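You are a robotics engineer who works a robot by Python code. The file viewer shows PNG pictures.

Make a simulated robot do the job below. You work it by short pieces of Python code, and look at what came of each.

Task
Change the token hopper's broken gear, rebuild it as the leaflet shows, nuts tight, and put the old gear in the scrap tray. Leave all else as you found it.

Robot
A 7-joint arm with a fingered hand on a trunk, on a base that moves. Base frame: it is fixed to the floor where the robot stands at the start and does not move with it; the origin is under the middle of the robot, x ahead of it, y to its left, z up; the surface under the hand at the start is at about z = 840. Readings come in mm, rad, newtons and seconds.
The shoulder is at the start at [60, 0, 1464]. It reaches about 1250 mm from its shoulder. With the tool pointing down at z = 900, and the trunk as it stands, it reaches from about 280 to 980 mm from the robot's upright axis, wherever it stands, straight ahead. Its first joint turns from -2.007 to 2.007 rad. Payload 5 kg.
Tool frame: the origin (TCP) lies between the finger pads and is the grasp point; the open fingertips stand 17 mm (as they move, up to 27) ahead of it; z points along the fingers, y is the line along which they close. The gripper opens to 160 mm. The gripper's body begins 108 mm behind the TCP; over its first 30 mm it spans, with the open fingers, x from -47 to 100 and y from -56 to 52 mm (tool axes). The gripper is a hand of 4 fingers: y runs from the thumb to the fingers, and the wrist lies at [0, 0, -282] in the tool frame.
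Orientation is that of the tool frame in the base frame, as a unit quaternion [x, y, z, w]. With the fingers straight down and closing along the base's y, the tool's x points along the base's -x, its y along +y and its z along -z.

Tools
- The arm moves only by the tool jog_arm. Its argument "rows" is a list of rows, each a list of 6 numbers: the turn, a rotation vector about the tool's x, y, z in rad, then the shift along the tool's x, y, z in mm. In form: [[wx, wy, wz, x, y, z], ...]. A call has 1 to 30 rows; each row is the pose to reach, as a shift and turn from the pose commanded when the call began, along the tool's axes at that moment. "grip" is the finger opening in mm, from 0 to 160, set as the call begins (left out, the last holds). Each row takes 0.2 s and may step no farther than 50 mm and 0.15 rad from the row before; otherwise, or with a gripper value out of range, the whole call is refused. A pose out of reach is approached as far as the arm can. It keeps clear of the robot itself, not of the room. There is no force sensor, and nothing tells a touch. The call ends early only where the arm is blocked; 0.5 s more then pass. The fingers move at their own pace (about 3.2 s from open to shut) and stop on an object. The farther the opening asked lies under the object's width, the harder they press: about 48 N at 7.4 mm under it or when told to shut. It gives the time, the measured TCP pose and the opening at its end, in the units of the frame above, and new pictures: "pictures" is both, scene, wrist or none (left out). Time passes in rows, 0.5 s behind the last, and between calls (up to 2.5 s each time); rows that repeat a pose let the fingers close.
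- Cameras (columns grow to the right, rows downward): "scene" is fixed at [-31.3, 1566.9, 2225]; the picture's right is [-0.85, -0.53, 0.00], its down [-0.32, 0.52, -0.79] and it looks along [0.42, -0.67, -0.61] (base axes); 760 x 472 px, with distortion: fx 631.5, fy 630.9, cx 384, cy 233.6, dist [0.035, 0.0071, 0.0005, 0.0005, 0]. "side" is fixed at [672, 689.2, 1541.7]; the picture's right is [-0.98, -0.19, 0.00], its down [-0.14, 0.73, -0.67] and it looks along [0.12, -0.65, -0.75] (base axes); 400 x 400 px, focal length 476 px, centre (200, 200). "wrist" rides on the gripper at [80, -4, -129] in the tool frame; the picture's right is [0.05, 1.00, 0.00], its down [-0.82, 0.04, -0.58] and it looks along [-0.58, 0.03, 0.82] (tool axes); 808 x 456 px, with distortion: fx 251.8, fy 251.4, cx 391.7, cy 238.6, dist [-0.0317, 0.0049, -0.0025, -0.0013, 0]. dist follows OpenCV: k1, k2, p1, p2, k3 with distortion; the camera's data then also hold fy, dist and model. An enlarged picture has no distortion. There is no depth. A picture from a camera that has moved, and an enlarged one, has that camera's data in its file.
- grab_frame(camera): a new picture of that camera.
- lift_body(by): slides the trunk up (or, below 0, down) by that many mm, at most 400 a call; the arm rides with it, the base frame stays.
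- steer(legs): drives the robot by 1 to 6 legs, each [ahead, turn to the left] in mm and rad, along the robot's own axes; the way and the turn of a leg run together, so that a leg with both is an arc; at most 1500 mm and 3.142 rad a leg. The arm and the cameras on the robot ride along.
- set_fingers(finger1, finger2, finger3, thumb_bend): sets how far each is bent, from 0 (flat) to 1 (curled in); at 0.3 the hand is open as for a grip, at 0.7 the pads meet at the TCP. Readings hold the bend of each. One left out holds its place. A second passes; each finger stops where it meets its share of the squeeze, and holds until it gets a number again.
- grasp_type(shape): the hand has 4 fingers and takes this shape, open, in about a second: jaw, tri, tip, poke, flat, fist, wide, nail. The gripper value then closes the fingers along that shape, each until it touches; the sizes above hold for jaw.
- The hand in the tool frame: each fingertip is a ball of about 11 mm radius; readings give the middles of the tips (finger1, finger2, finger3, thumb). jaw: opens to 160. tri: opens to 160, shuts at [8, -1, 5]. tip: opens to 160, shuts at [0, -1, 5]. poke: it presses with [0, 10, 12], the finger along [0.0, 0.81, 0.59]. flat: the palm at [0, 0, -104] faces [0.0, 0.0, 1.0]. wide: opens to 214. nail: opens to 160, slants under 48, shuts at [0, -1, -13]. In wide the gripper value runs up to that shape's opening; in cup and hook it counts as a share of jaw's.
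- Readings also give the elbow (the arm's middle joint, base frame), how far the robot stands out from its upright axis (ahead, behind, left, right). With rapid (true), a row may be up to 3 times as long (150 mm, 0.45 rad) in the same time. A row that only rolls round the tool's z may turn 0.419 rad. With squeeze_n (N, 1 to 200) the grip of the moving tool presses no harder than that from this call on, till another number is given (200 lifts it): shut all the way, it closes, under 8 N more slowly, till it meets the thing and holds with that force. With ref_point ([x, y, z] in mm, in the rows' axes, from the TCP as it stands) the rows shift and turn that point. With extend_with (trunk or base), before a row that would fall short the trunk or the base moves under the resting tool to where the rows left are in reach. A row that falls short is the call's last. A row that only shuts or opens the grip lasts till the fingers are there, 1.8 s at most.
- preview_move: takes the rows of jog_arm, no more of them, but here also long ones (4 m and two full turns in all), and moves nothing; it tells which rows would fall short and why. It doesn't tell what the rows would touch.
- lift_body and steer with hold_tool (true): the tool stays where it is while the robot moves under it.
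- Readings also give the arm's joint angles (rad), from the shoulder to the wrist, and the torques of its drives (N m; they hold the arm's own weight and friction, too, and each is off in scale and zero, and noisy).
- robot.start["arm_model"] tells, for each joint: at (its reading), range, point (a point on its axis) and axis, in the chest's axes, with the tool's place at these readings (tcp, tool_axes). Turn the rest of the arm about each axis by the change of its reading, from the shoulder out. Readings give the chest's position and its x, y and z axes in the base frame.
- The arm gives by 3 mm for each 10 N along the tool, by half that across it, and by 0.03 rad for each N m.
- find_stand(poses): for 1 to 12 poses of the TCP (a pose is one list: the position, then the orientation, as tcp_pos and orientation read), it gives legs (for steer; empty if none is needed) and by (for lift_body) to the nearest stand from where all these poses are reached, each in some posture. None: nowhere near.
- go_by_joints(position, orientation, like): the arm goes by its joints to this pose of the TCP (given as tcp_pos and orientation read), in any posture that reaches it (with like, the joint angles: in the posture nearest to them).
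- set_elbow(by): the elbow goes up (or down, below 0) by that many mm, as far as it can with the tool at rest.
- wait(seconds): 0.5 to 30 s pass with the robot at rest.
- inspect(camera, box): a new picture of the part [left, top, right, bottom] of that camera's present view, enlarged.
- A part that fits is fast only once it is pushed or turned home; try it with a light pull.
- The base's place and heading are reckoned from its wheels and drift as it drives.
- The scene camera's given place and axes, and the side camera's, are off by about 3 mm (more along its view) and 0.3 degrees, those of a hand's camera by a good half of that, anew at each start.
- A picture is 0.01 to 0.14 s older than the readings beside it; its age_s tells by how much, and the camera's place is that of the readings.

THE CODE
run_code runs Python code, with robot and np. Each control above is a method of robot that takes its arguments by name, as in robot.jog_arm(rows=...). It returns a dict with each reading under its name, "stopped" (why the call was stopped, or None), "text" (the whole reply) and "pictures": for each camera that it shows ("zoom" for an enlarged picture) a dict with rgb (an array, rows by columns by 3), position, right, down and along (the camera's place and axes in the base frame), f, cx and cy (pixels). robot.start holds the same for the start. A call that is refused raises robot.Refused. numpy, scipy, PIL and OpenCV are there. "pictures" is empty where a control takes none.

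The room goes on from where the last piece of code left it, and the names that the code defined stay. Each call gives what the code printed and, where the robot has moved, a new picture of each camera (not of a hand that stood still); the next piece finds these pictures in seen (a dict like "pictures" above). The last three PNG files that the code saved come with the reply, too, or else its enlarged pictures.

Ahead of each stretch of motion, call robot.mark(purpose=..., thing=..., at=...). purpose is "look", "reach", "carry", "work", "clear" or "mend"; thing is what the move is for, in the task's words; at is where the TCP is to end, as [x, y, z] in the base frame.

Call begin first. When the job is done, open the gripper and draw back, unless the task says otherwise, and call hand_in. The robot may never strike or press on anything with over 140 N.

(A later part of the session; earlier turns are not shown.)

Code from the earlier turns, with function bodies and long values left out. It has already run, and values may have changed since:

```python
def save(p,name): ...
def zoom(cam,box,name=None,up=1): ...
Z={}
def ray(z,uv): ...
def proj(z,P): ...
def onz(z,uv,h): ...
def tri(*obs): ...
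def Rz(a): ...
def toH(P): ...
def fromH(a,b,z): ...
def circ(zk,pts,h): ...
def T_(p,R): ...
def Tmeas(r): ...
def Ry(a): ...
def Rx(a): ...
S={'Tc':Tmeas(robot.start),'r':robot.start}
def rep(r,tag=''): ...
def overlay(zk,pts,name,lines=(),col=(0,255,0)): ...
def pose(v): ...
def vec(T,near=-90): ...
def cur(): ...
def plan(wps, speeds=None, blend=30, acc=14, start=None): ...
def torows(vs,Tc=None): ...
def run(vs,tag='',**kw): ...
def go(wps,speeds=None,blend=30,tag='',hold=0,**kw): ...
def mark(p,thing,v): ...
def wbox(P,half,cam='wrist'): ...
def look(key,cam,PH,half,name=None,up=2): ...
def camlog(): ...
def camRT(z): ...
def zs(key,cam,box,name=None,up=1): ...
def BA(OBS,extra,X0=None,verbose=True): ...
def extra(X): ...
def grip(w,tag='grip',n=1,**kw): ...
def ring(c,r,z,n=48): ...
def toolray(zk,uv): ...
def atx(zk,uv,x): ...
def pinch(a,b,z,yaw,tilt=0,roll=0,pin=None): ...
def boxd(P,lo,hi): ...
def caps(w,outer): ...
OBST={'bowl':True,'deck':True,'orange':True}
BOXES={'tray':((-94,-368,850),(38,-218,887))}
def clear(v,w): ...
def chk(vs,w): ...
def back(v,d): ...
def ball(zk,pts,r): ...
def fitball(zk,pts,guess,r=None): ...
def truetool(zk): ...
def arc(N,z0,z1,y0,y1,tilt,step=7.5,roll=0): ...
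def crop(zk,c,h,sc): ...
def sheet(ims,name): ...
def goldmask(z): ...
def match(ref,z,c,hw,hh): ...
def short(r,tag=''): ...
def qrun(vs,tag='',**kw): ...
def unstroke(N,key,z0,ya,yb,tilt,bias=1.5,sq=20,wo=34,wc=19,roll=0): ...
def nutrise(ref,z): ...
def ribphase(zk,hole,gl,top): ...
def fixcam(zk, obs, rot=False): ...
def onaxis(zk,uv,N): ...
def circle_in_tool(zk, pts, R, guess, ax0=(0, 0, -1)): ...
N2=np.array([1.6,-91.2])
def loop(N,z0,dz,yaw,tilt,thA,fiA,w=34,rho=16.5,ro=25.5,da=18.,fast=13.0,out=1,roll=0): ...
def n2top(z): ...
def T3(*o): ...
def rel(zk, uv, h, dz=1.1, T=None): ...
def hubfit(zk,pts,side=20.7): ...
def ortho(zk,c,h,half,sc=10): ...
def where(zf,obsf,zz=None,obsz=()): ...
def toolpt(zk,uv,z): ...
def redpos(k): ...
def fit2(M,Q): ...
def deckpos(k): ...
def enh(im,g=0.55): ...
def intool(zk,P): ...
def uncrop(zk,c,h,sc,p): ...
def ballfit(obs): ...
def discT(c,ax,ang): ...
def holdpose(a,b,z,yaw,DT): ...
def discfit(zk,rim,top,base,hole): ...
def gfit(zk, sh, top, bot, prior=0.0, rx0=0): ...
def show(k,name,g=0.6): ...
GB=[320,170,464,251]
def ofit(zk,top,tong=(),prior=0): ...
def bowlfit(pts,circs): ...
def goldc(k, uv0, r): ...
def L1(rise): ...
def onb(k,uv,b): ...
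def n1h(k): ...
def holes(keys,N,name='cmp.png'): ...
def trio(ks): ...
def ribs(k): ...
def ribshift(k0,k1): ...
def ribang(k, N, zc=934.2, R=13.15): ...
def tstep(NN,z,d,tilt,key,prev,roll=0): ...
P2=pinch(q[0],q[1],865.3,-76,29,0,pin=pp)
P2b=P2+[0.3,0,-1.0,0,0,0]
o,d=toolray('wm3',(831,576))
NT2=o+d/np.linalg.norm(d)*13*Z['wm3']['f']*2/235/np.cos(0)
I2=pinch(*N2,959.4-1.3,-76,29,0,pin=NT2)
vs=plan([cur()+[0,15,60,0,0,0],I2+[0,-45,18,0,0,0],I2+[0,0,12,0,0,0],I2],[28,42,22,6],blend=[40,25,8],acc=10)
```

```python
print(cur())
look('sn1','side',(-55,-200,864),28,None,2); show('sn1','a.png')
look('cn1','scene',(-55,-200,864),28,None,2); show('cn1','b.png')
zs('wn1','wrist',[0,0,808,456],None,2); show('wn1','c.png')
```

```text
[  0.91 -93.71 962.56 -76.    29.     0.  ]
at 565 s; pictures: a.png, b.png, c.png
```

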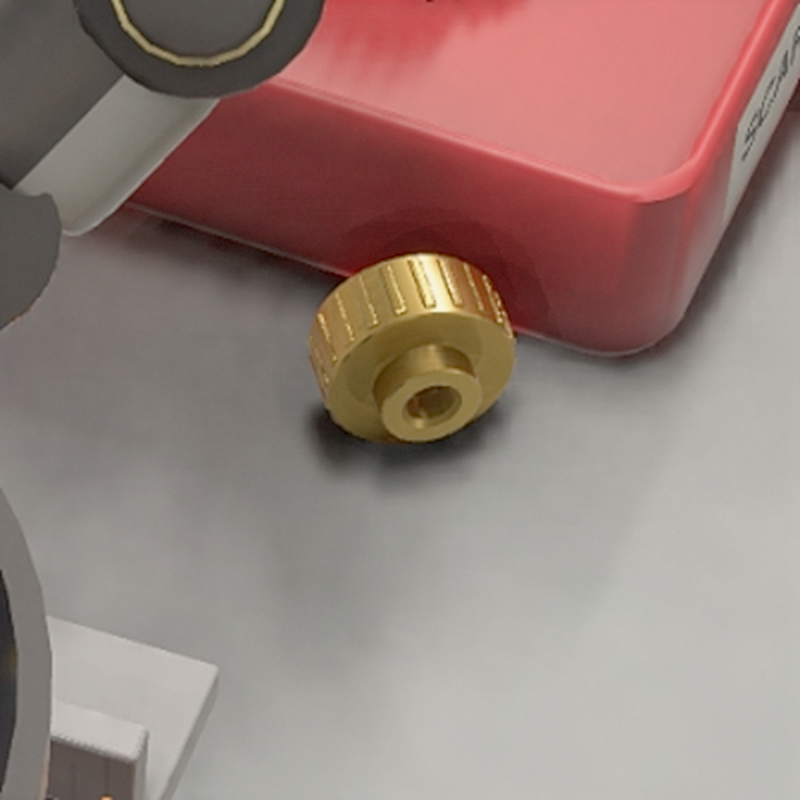

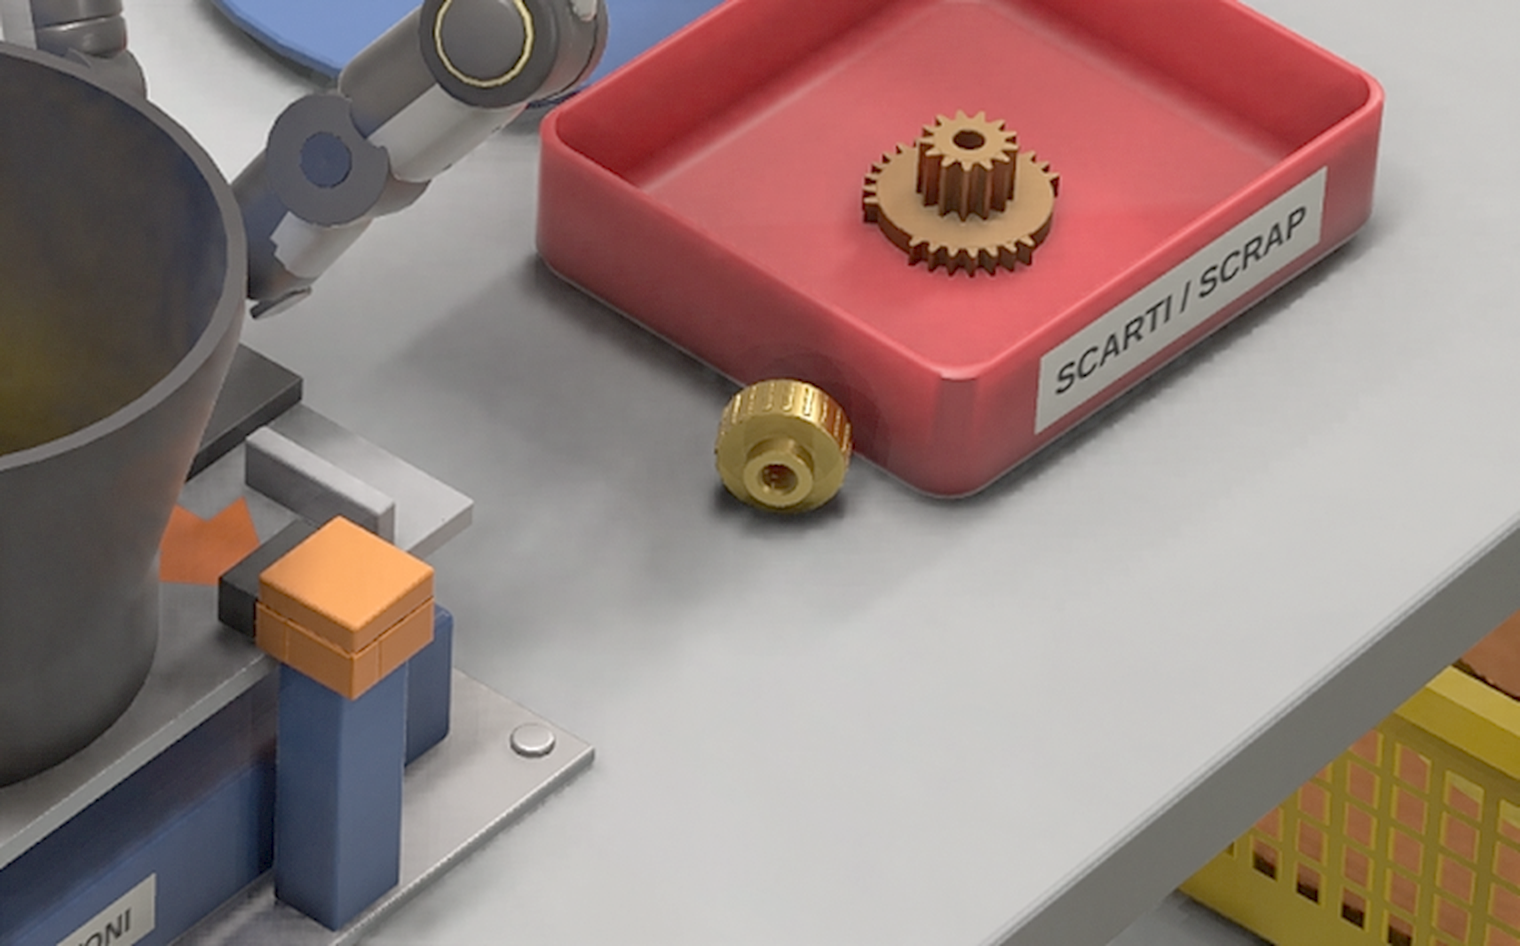

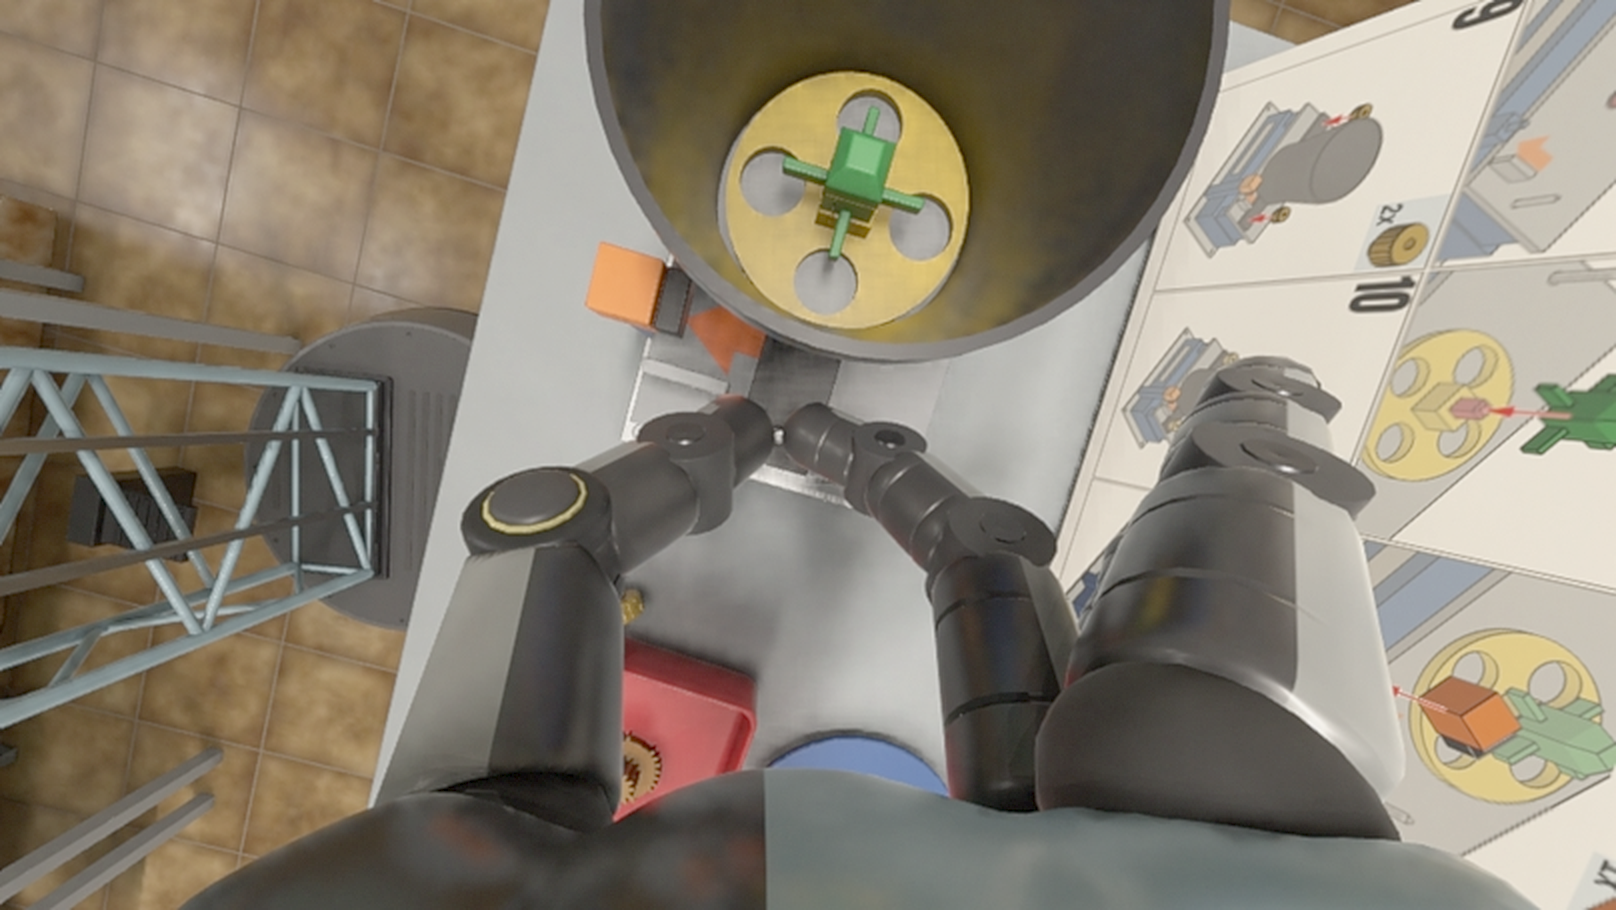

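```python
P=T3(('sn1',(430,404)),('cn1',(775,478))); print(P)
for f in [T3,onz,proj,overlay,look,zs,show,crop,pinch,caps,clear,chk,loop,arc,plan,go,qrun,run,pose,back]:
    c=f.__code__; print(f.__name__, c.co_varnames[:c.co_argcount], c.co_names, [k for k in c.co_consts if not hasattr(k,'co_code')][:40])
print(BOXES); print(OBST)
```

```text
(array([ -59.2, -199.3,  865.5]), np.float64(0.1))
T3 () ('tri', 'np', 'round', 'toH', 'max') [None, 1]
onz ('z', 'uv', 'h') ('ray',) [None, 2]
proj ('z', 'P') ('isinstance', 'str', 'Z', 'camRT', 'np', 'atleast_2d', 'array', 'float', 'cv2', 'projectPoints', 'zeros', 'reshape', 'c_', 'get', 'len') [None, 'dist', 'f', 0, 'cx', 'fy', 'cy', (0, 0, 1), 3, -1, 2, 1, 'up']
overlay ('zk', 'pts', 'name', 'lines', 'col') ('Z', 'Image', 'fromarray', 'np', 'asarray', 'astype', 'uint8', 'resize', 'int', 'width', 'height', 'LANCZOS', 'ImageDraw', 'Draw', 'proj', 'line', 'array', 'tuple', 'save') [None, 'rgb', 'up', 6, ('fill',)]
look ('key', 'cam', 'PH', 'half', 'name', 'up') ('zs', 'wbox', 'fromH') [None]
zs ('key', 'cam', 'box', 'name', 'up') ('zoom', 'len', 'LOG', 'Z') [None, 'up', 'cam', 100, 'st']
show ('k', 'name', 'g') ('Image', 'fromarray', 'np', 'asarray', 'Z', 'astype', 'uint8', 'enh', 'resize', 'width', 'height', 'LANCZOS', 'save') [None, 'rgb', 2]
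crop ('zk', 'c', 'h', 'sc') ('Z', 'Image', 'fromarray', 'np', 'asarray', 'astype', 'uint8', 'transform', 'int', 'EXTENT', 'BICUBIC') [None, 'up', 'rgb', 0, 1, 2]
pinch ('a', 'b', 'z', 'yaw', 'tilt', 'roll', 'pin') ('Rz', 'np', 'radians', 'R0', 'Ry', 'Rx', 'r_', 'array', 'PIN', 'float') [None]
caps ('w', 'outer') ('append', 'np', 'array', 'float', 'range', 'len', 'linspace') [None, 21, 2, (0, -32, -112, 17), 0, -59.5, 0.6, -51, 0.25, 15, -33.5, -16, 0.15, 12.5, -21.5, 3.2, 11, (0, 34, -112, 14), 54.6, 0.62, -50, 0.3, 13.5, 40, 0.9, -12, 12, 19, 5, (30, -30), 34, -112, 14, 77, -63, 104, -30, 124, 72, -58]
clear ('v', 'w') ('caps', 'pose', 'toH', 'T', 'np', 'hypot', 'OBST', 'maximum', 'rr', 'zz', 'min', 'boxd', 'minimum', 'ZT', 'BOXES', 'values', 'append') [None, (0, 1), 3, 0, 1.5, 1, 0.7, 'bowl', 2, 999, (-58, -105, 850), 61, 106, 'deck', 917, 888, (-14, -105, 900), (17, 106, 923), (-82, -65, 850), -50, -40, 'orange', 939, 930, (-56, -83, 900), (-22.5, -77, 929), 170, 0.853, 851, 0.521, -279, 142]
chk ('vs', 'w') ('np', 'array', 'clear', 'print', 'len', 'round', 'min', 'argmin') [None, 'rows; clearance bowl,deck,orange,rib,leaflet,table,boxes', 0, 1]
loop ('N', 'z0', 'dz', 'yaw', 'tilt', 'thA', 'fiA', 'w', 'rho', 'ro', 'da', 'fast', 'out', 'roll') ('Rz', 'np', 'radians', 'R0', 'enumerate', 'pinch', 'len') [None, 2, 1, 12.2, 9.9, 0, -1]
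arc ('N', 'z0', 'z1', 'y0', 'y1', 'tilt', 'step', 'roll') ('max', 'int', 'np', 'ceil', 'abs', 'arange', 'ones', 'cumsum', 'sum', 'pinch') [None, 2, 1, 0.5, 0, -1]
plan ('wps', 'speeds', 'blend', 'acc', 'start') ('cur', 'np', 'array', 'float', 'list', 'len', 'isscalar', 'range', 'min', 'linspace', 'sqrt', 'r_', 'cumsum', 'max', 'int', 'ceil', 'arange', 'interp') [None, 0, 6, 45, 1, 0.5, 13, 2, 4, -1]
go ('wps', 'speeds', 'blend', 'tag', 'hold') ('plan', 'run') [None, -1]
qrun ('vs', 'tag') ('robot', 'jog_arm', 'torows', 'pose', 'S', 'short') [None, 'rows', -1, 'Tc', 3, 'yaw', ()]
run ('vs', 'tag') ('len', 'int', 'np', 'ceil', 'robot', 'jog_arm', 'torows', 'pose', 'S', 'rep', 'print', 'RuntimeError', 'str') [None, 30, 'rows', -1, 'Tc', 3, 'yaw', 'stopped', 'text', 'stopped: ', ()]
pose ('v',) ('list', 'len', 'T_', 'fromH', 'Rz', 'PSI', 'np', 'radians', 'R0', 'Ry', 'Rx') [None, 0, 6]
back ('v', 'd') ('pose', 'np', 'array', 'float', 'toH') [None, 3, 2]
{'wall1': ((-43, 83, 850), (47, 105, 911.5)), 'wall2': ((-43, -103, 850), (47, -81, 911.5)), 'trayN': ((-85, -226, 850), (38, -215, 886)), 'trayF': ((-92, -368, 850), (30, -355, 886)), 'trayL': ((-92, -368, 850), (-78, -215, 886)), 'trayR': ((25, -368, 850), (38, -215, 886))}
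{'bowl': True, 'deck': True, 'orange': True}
at 565 s; pictures: none, as the robot has not moved
```

```python
from PIL import Image, ImageDraw
look('sn2','side',(-56,-205,865),14,None,2); look('cn2','scene',(-56,-205,865),14,None,2)
print(Z['sn2']['rgb'].shape,Z['cn2']['rgb'].shape,Z['sn2']['f'],Z['cn2']['f'])
def nutlines(F,az,el=0,R=13,rc=6.5,Hh=16,hc=6):
    # F collar-face centre (H), axis pointing from top to collar face
    d=np.array([np.cos(np.radians(az))*np.cos(np.radians(el)),np.sin(np.radians(az))*np.cos(np.radians(el)),np.sin(np.radians(el))])
    e1=np.cross(d,[0,0,1.]); e1/=np.linalg.norm(e1); e2=np.cross(d,e1)
    t=np.linspace(0,2*np.pi,49)
    out=[]
    for s,r in [(0,rc),(0,3),(hc,rc),(hc,R),(Hh,R)]:
        c=np.array(F)-s*d
        out.append(np.array([fromH(*(c+r*(np.cos(x)*e1+np.sin(x)*e2))) for x in t]))
    return out
def drawon(k,lines,c,h,sc,col=(0,255,0)):
    im=crop(k,c,h,sc); d=ImageDraw.Draw(im)
    for L in lines:
        uv=(proj(k,L)-np.array(c)+h)*sc
        d.line([tuple(x) for x in uv],fill=col)
    return im
F=np.array([-59.2,-199.3,865.5])
cs=proj('sn2',fromH(*F)); cc=proj('cn2',fromH(*F)); print(cs,cc)
ims=[crop('sn2',(400,400),400,1.0),crop('cn2',(760,472),200,2.0)]
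sheet(ims,'a.png')
```

```text
(400, 400, 3) (473, 760, 3) 6800.0 9988.3
[421.8  465.69] [750.28 507.23]
at 565 s; pictures: a.png
```

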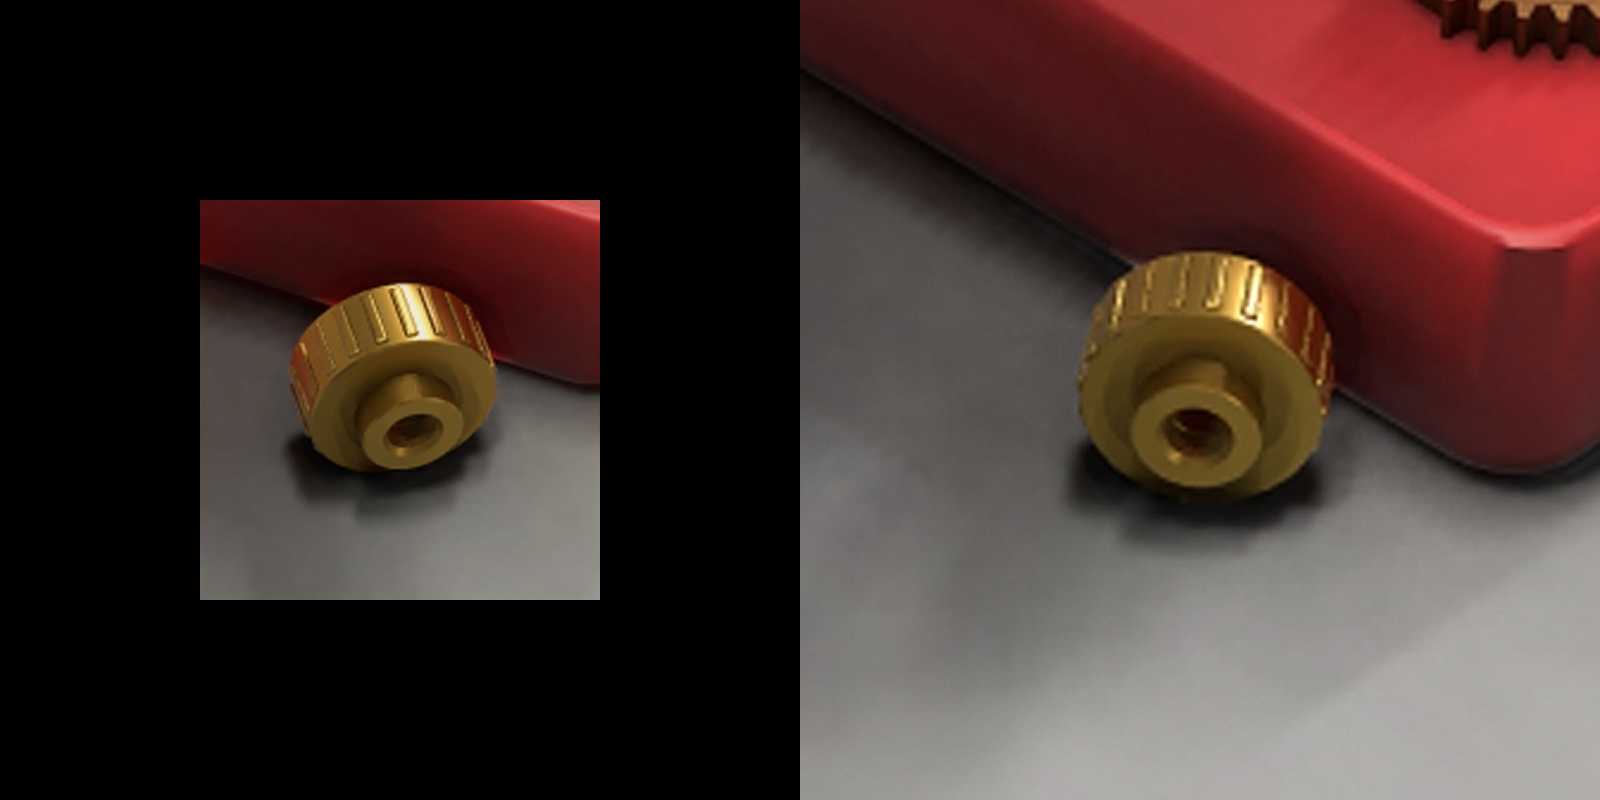

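```python
def dcrop(k,c,h,sc,lines=(),g=0.7,col=(0,255,0)):
    z=Z[k]; up=z['up']
    a=(255*(np.asarray(z['rgb'])/255.)**g).astype('uint8')
    im=Image.fromarray(a).transform((int(2*h*sc),int(2*h*sc)),Image.EXTENT,((c[0]-h)/up,(c[1]-h)/up,(c[0]+h)/up,(c[1]+h)/up),Image.BICUBIC)
    d=ImageDraw.Draw(im)
    for L in lines:
        uv=(np.atleast_2d(proj(k,L))-np.array(c)+h)*sc
        d.line([tuple(x) for x in uv],fill=col)
    return im
print(T3(('sn2',(2*(413-200),2*(431-200))),('cn2',(560+(1197-800)/2,272+437/2))))
F=T3(('sn2',(2*(413-200),2*(431-200))),('cn2',(560+(1197-800)/2,272+437/2)))[0]
ims=[]
for az in (125,):
    L=nutlines(F,az,0,rc=6.5)
    ims+=[dcrop('sn2',(400,370),250,1.6,L),dcrop('cn2',(765,460),100,4,L)]
sheet(ims,'a.png')
print(toH(Z['sn2']['position']),toH(Z['cn2']['position']))
```

```text
(array([ -59.8, -199.1,  867.4]), np.float64(0.8))
[-197.79  403.95 1541.7 ] [-1052.21  1135.36  2225.  ]
at 565 s; pictures: a.png
```

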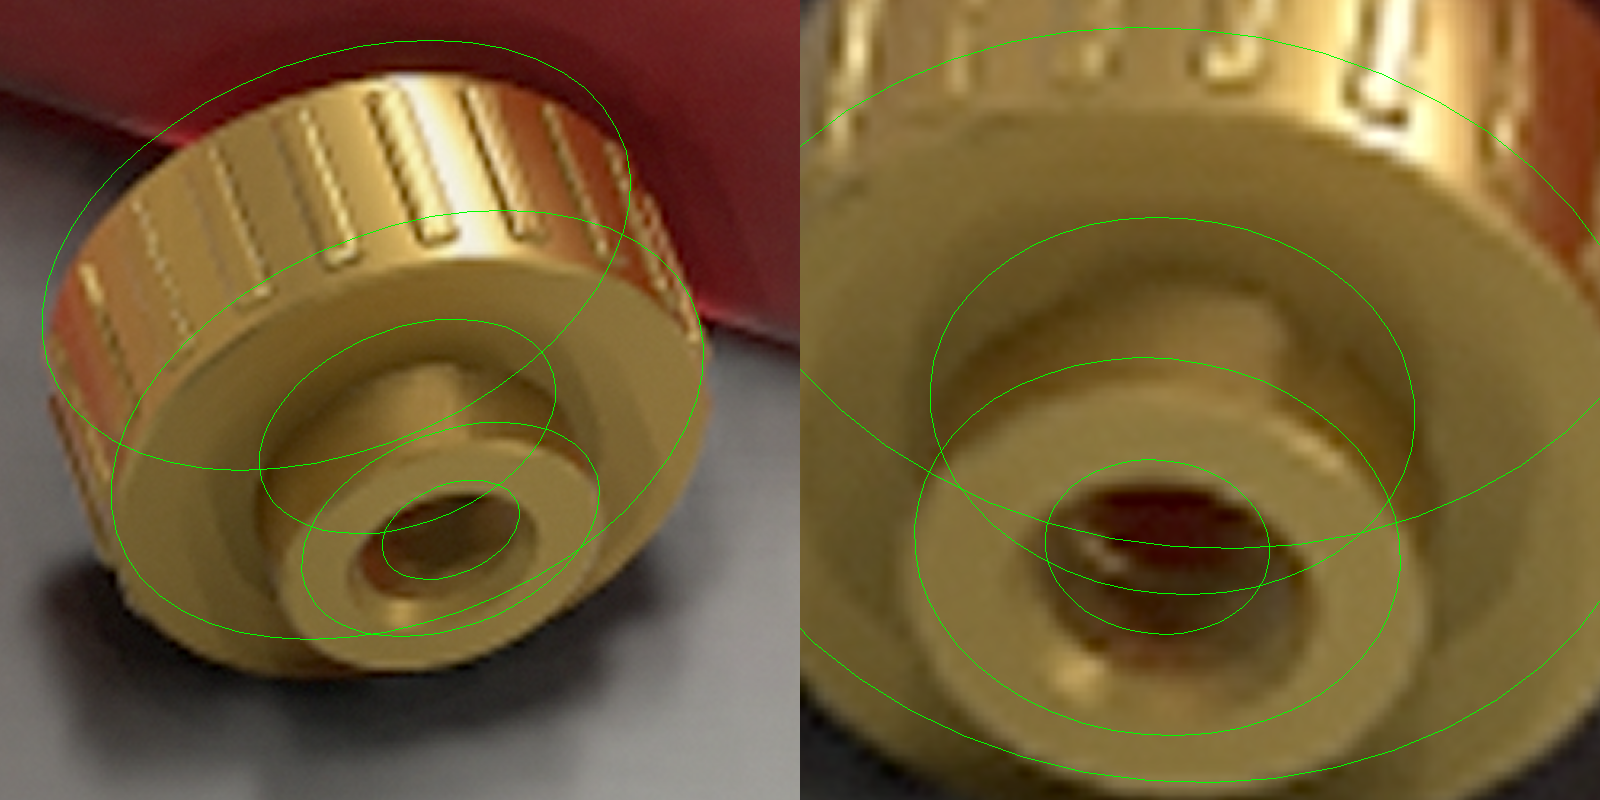

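```python
print(T3(('sn2',(425,464)),('cn2',(758,508))))
print(toH(onz(Z['sn2'],(425,464),864.4)) if False else '')
for k,uv in (('sn2',(425,464)),('cn2',(758,508))):
    try: print(k,toH(onz(Z[k],uv,864.4)))
    except Exception as e:
        print(k,toH(onz(k,uv,864.4)))
F=np.array([-59.3,-198.5,864.6])
ims=[]
for az in (125,):
    L=nutlines(F,az,0,rc=7,hc=5)
    ims+=[dcrop('sn2',(400,370),250,1.6,L),dcrop('cn2',(765,460),200,2,L)]
sheet(ims,'a.png')
```

```text
(array([ -59.1, -200.7,  864.4]), np.float64(0.1))

sn2 [ -59.14 -200.5   864.4 ]
cn2 [ -59.09 -200.84  864.4 ]
at 565 s; pictures: a.png
```

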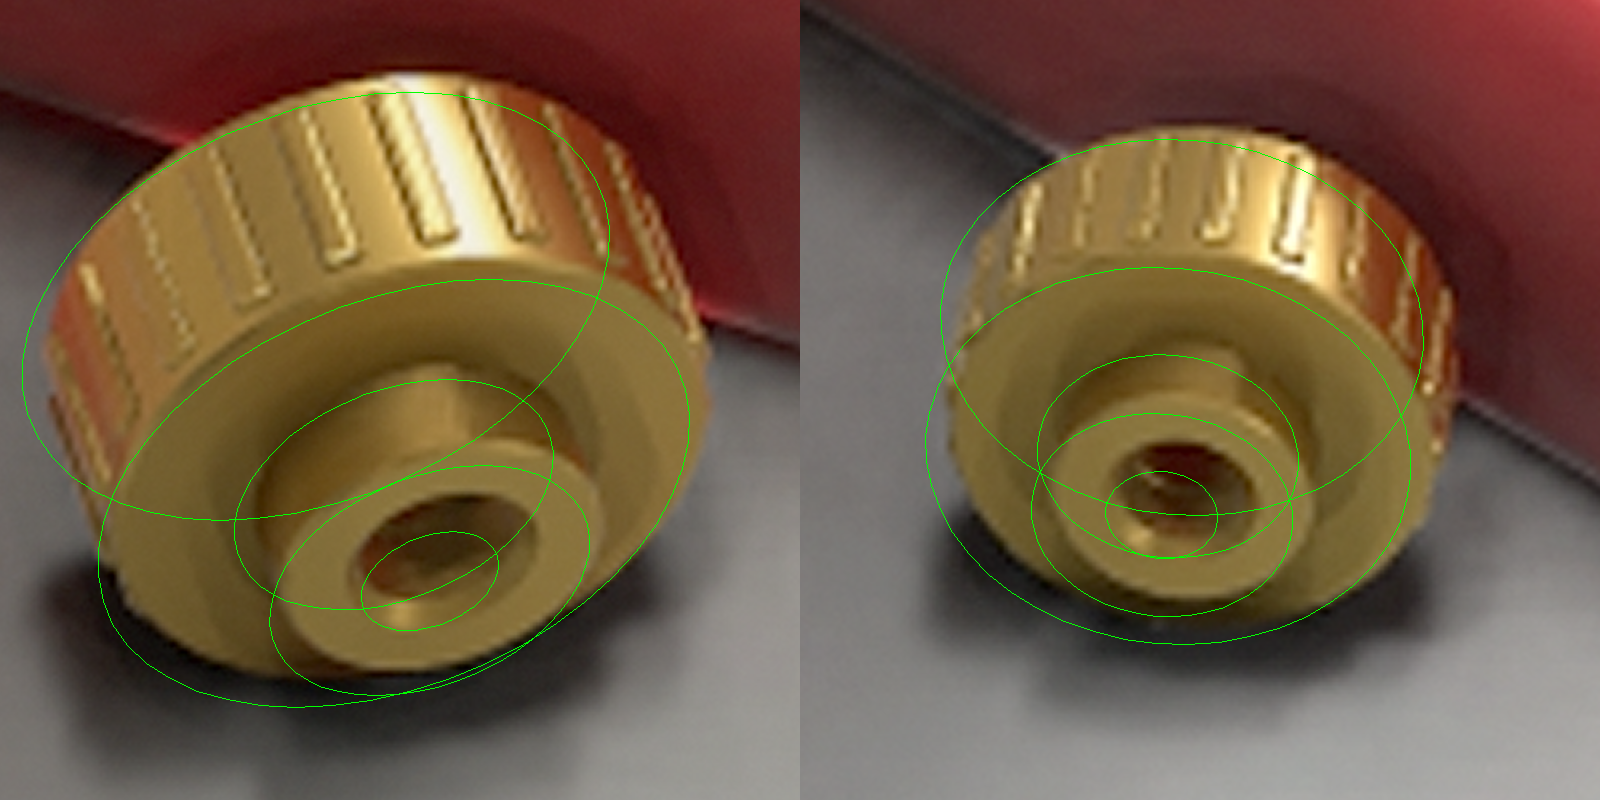

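```python
F=np.array([-59.1,-200.6,864.4])
ims=[]
for az in (123,):
    L=nutlines(F,az,0,rc=7,hc=5)
    ims+=[dcrop('sn2',(400,370),250,1.6,L),dcrop('cn2',(765,460),200,2,L)]
sheet(ims,'a.png')
def Lz(pts): return np.array([fromH(*p) for p in pts])
Ls=[Lz([(-92,-215,z),(38,-215,z)]) for z in (851.3,886)]+[Lz([(-92,-225,z),(38,-225,z)]) for z in (851.3,886)]
sheet([dcrop('sn1',(400,400),400,1,Ls),dcrop('cn1',(800,400),400,1,Ls)],'b.png')
```

```text
at 565 s; pictures: a.png, b.png
```

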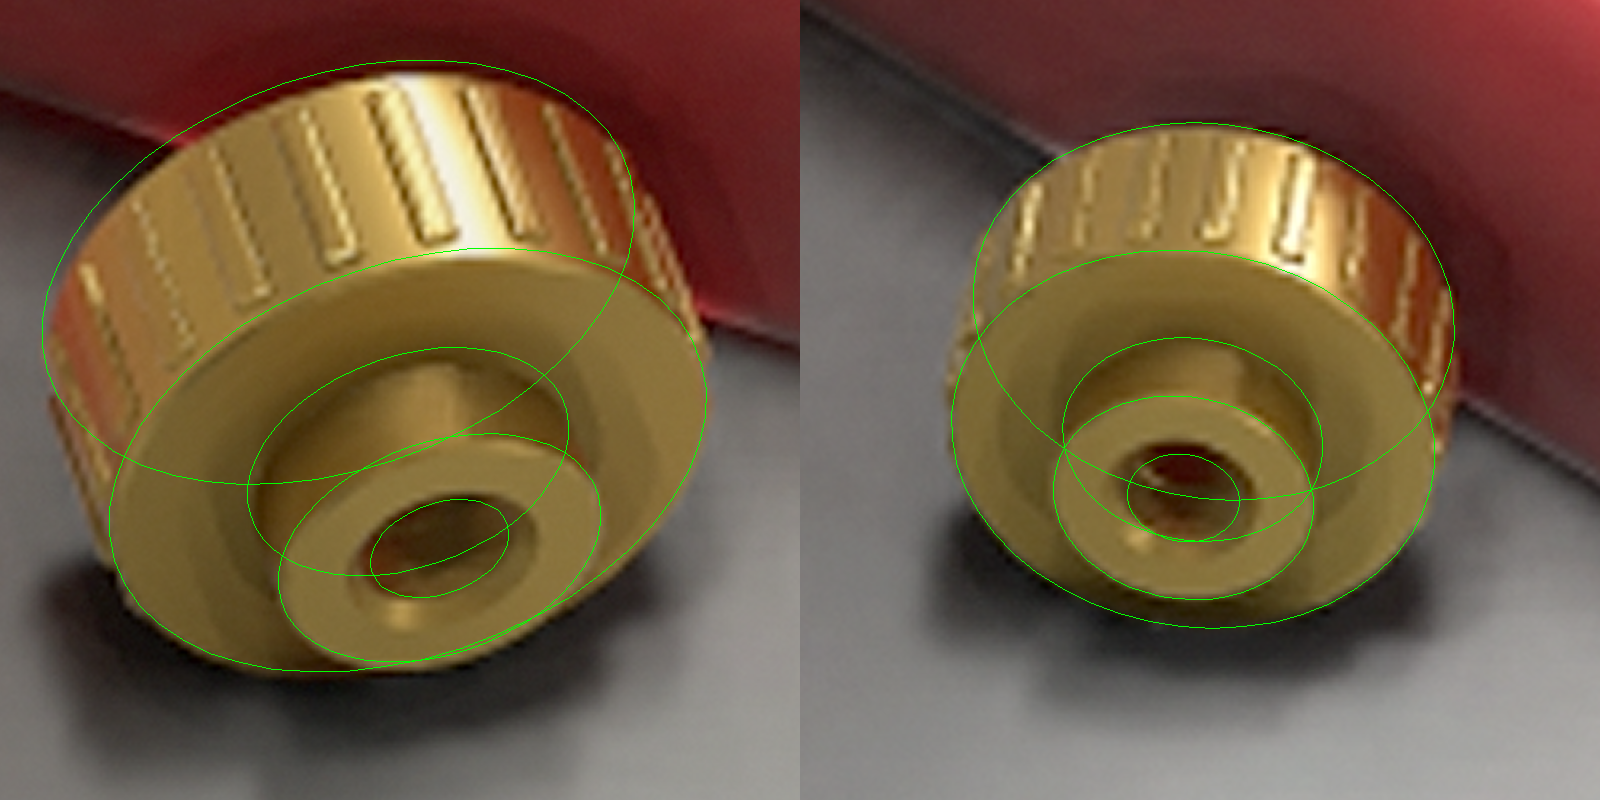

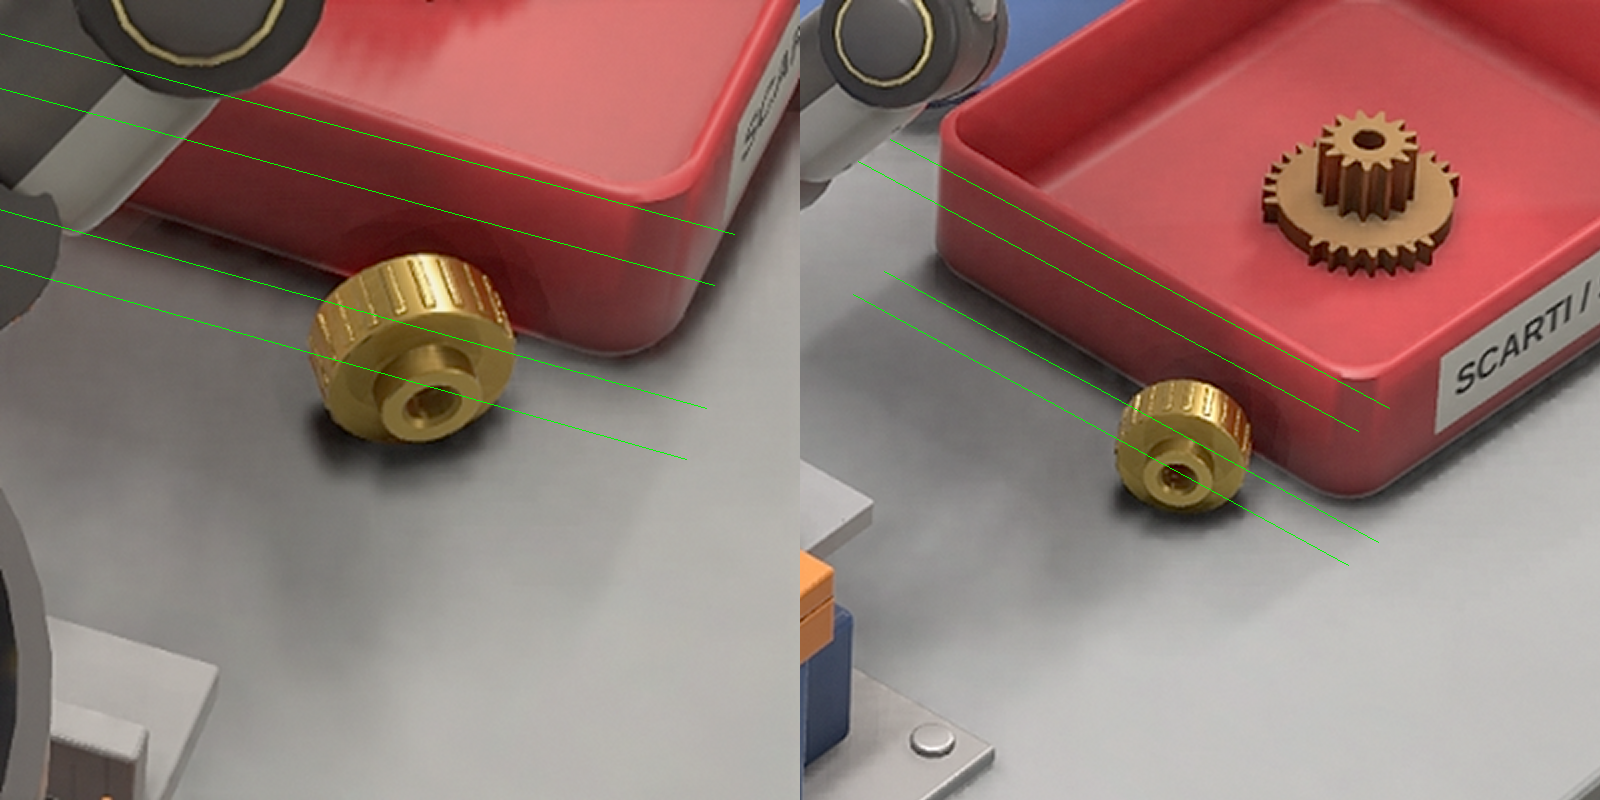

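```python
for k,uvs,h in (('sn1',[(130,207),(250,243),(350,276),(520,335),(610,355)],851.3),('cn1',[(560,277),(650,332),(742,386),(855,452),(910,487)],851.3),('sn1',[(250,85),(450,145),(620,198)],886),('cn1',[(560,152),(750,265),(925,368)],886)):
    print(k,h,[np.round(toH(onz(Z[k],uv,h))[:2],1).tolist() for uv in uvs])
print(S['r']['text'])
print(robot.start['arm_model'])
```

```text
sn1 851.3 [[-5.9, -232.2], [-23.8, -231.8], [-38.8, -230.8], [-64.2, -228.8], [-76.8, -229.7]]
cn1 851.3 [[25.4, -234.3], [-0.1, -232.7], [-25.3, -231.7], [-55.7, -230.6], [-70.9, -229.4]]
sn1 886 [[-23.0, -228.0], [-51.7, -227.0], [-75.8, -225.9]]
cn1 886 [[24.7, -231.5], [-27.7, -228.7], [-74.6, -226.4]]
time_s: 564.8
tcp_pos: [775.0, 164.8, 964.3]
orientation: [0.665, 0.704, 0.171, -0.181]
gripper_width: 11.0
shape: tip
bend: [0.26, 0.73, 0.25, 0.68]
fingertips: [[29.5, 96.9, 4.0], [-0.6, 6.4, 1.2], [-29.2, 97.4, 2.7], [-0.5, -13.1, 2.0]]
joint angles: [-0.335, 1.119, -0.318, 1.957, 1.573, 0.785, -1.395]
joint torques: [1.61, -40.74, -7.36, -2.89, 0.69, 0.92, 0.66]
elbow: [676.6, 138.3, 1646.6]
joints allow a turn about the tool's z of: [4.363, -1.571]
trunk travel left (down, up): [-821.0, 169.0]
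robot x, y, heading: [174.8, -0.5, -0.005]
stands out: [715.0, 310.0, 350.0, 350.0]
chest position: [172.0, 0.1, 1467.0]
chest axes: [[1.0, -0.0033, -0.0002], [0.0033, 1.0, -0.0001], [0.0002, 0.0001, 1.0]]
{'at': [0.52552, 0.76725, 0.08831, 2.08061, -0.20735, 0.30177, -1.83452], 'range': [[-1.95477, 1.95477], [-0.31416, 2.70526], [-2.56563, 2.56563], [0.03491, 2.56563], [-2.86234, 2.86234], [-2.00713, 2.00713], [-3.00197, 3.00197]], 'point': [[59.9, 0.1, -99.9], [59.9, 0.1, 0.1], [149.8, -52.1, 107.9], [388.3, -186.0, 329.6], [467.3, -216.5, 201.4], [557.2, -240.8, -97.8], [557.3, -240.8, -167.8]], 'axis': [[0.0001, 0.0, -1.0], [0.5016, 0.8651, 0.0], [0.6004, -0.3482, 0.7199], [0.4448, 0.8936, 0.0612], [0.2871, -0.0775, -0.9548], [0.2606, 0.9654, 0.0], [0.0002, -0.0001, -1.0]], 'slides': [False, False, False, False, False, False, False], 'tcp': [557.3, -240.8, -379.5], 'tool_axes': [[-1.0, -0.0001, -0.0002], [-0.0001, 1.0, -0.0001], [0.0002, -0.0001, -1.0]]}
at 565 s; pictures: none, as the robot has not moved
```

```python
BOXES['trayN']=((-85,-233,850),(33,-226.5,886))
dN=np.array([np.cos(np.radians(123.5)),np.sin(np.radians(123.5)),0]); eN=np.array([dN[1],-dN[0],0])
CN=F-10.5*dN; EN=F-16*dN+[0,0,13]
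print(CN,EN)
YT=123.5-180-90
c=EN+30*dN
vh=pinch(c[0],c[1],900,YT,0,0)
w1=pinch(-12,-125,968,-88,24,0); w2=pinch(-55,-180,940,-135,5,0)
vs=plan([w1,w2,vh],[35,45,25],30)
chk(vs,38); print(np.round(vs,1))
pv=robot.preview_move(rows=torows([pose(v) for v in vs])); print(pv['text'][:600])
print([k for k in Z.keys()][-60:])
```

```text
[ -53.3  -209.36  864.4 ] [ -50.27 -213.94  877.4 ]
14 rows; clearance bowl,deck,orange,rib,leaflet,table,boxes [17.2 26.4 37.1 26.8 82.4 36.2  5.5] [ 0  0  0  0  0 13 13]
[[  -0.8  -98.1  963.8  -77.6   28.3    0. ]
 [  -4.7 -108.   966.6  -81.2   26.8    0. ]
 [ -10.3 -121.8  969.9  -86.5   24.6    0. ]
 [ -16.5 -132.3  969.   -92.9   22.     0. ]
 [ -22.7 -140.1  964.9  -99.7   19.3    0. ]
 [ -29.  -147.8  960.9 -106.6   16.5    0. ]
 [ -35.3 -155.6  956.9 -113.4   13.7    0. ]
 [ -41.6 -163.4  952.9 -120.2   11.     0. ]
 [ -47.9 -171.2  948.9 -127.     8.2    0. ]
 [ -53.9 -178.3  943.5 -133.4    5.6    0. ]
 [ -58.5 -182.6  932.6 -138.2    3.6    0. ]
 [ -62.3 -185.5  919.8 -142.     2.     0. ]
 [ -65.5 -188.   908.7 -145.2    0.6    0. ]
 [ -66.8 -188.9  904.2 -146.5    0.     0. ]]
Traceback (most recent call last):
  File "code198", line 11, in <module>
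    pv=robot.preview_move(rows=torows([pose(v) for v in vs])); print(pv['text'][:600])
                               ~~~~~~^^^^^^^^^^^^^^^^^^^^^^^
  File "code12", line 42, in torows
    D=Ti@pose(v);rows.append([float(x) for x in np.r_[Rot.from_matrix(D[:3,:3]).as_rotvec(),D[:3,3]]])
         ~~~~^^^
  File "code12", line 6, in pose
    return T_(fromH(a,b,z),Rz(PSI+np.radians(yaw))@R0@Ry(np.radians(tilt))@Rx(np.radians(roll)))
              ~~~~~^^^^^^^
  File "code9", line 6, in fromH
    def fromH(a,b,z): return HO+Rz(PSI)@np.array([a,b,z],float)
                             ~~^~~~~~~~~~~~~~~~~~~~~~~~~~~~~~~~
ValueError: operands could not be broadcast together with shapes (3,) (3,4)
at 565 s; pictures: none, as the robot has not moved
```

```python
look('sn3','side',(-75,-228,870),20,None,2); look('cn3','scene',(-75,-228,870),16,None,2)
def traycorner(cc,r,z,ang=-2.9):
    R=Rz(np.radians(ang))[:2,:2]
    pts=[(60,r)]+[(r*np.cos(t),r*np.sin(t)) for t in np.radians(np.linspace(90,180,10))]+[(-r,-60)]
    return np.array([fromH(*(np.array(cc)+R@np.array(p)),z) for p in pts])
Ls=[traycorner((-75,-237.5),10.5,886),traycorner((-75,-237.5),10.5,851.3)]
sheet([dcrop('sn3',(400,400),400,1,Ls),dcrop('cn3',(760,472),400,1,Ls)],'a.png')
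```

```text
at 565 s; pictures: a.png
```

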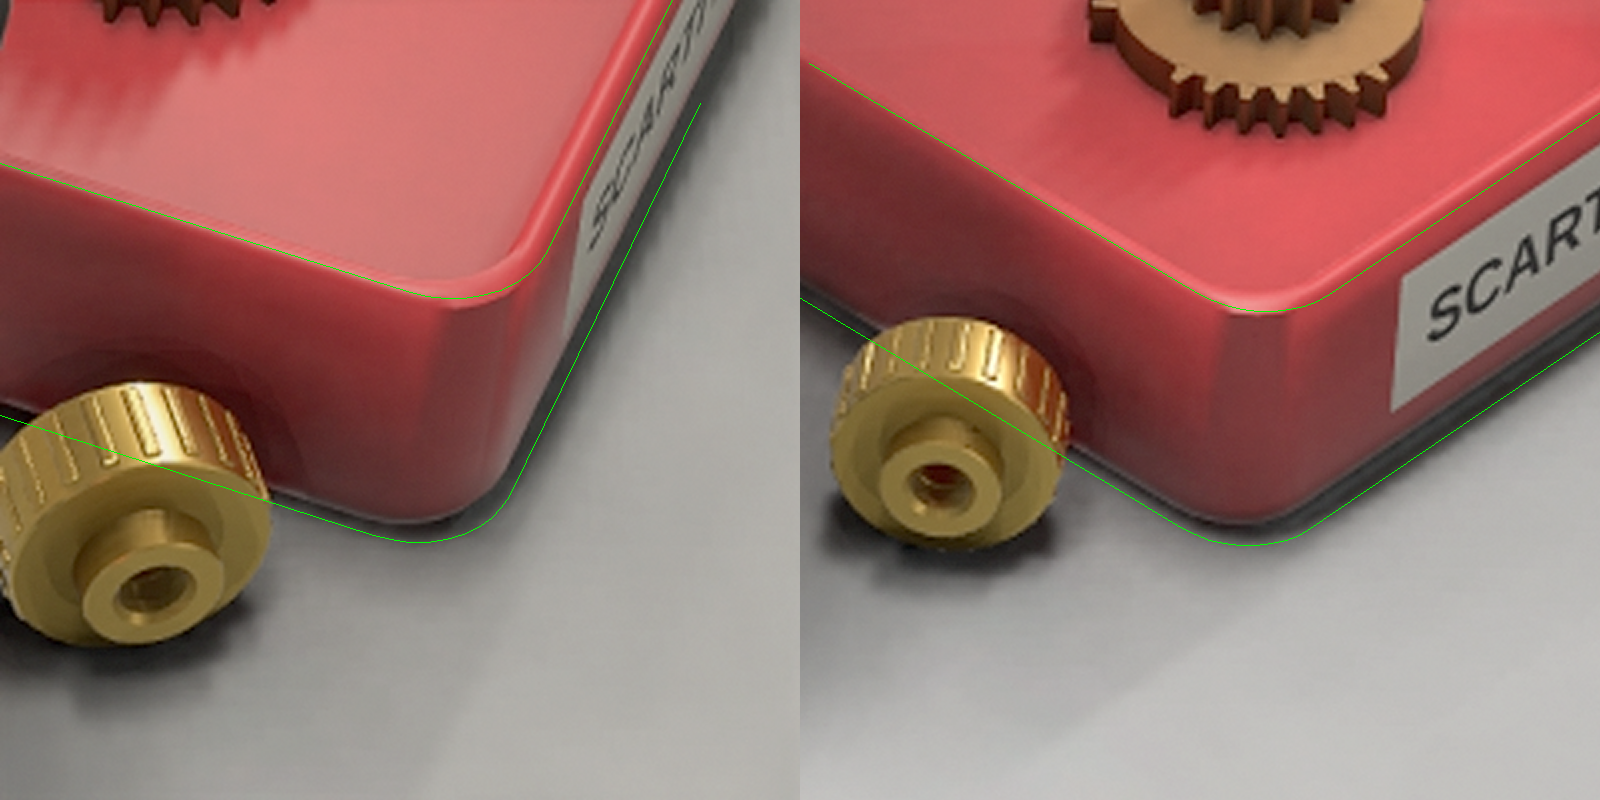

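```python
PC=np.array([-55.2,-205.0])
vg=pinch(PC[0],PC[1],866.0,-72,-10,-3.5)
vh=back(vg,19)
w1=pinch(-14,-125,962,-75,22,0); w2=pinch(-50,-185,925,-73,-3,-2.5)
vs=plan([w1,w2,vh],[35,45,22],30)
chk(vs,38); chk([vg],38); print(np.round(vh,1),np.round(vg,1))
pv=robot.preview_move(rows=torows(vs)); print(pv['text'][:300])
mark('mend','dropped nut',vh)
run(vs,'over nut',grip=38,squeeze_n=48)
look('sn4','side',(-55,-205,872),28,None,2); show('sn4','a.png')
look('cn4','scene',(-55,-205,872),20,None,2); show('cn4','b.png')
zs('wn4','wrist',[320,170,464,251],None,2); show('wn4','c.png')
```

```text
9 rows; clearance bowl,deck,orange,rib,leaflet,table,boxes [15.2 11.1 39.7 28.7 83.7 20.9 -7.9] [0 6 0 0 0 8 8]
1 rows; clearance bowl,deck,orange,rib,leaflet,table,boxes [ 60.5  19.   45.3  49.9  97.5   2.2 -11.7] [0 0 0 0 0 0 0]
[ -57.8 -201.6  888.8  -72.   -10.    -3.5] [ -55.7 -204.4  870.1  -72.   -10.    -3.5]
every row is in reach
fingertips at the last pose, as now bent (base frame): [[814.0, 117.0, 905.0], [708.0, 69.0, 885.0], [822.0, 58.0, 917.0], [683.0, 66.0, 885.0]]
[over nut] t=567.3 H=[ -57.44 -199.16  890.1 ] dpH=[0.35 2.45 1.3 ] drH(mrad)=[ 4.65  0.75 -1.34] w=36.9 stop=None
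    tips [[30.1, 124.1, -14.4], [-0.4, 29.5, 6.0], [-30.1, 124.0, -14.9], [0.4, -31.8, 4.0]] 
    q [-0.768, 1.279, -0.506, 2.119, 2.122, 0.358, -1.686] tau [1.38, -37.08, -12.36, 1.88, 0.48, -0.34, 0.76] chest z 1465.8
at 567 s; pictures: scene, wrist, side, a.png, b.png, c.png
```

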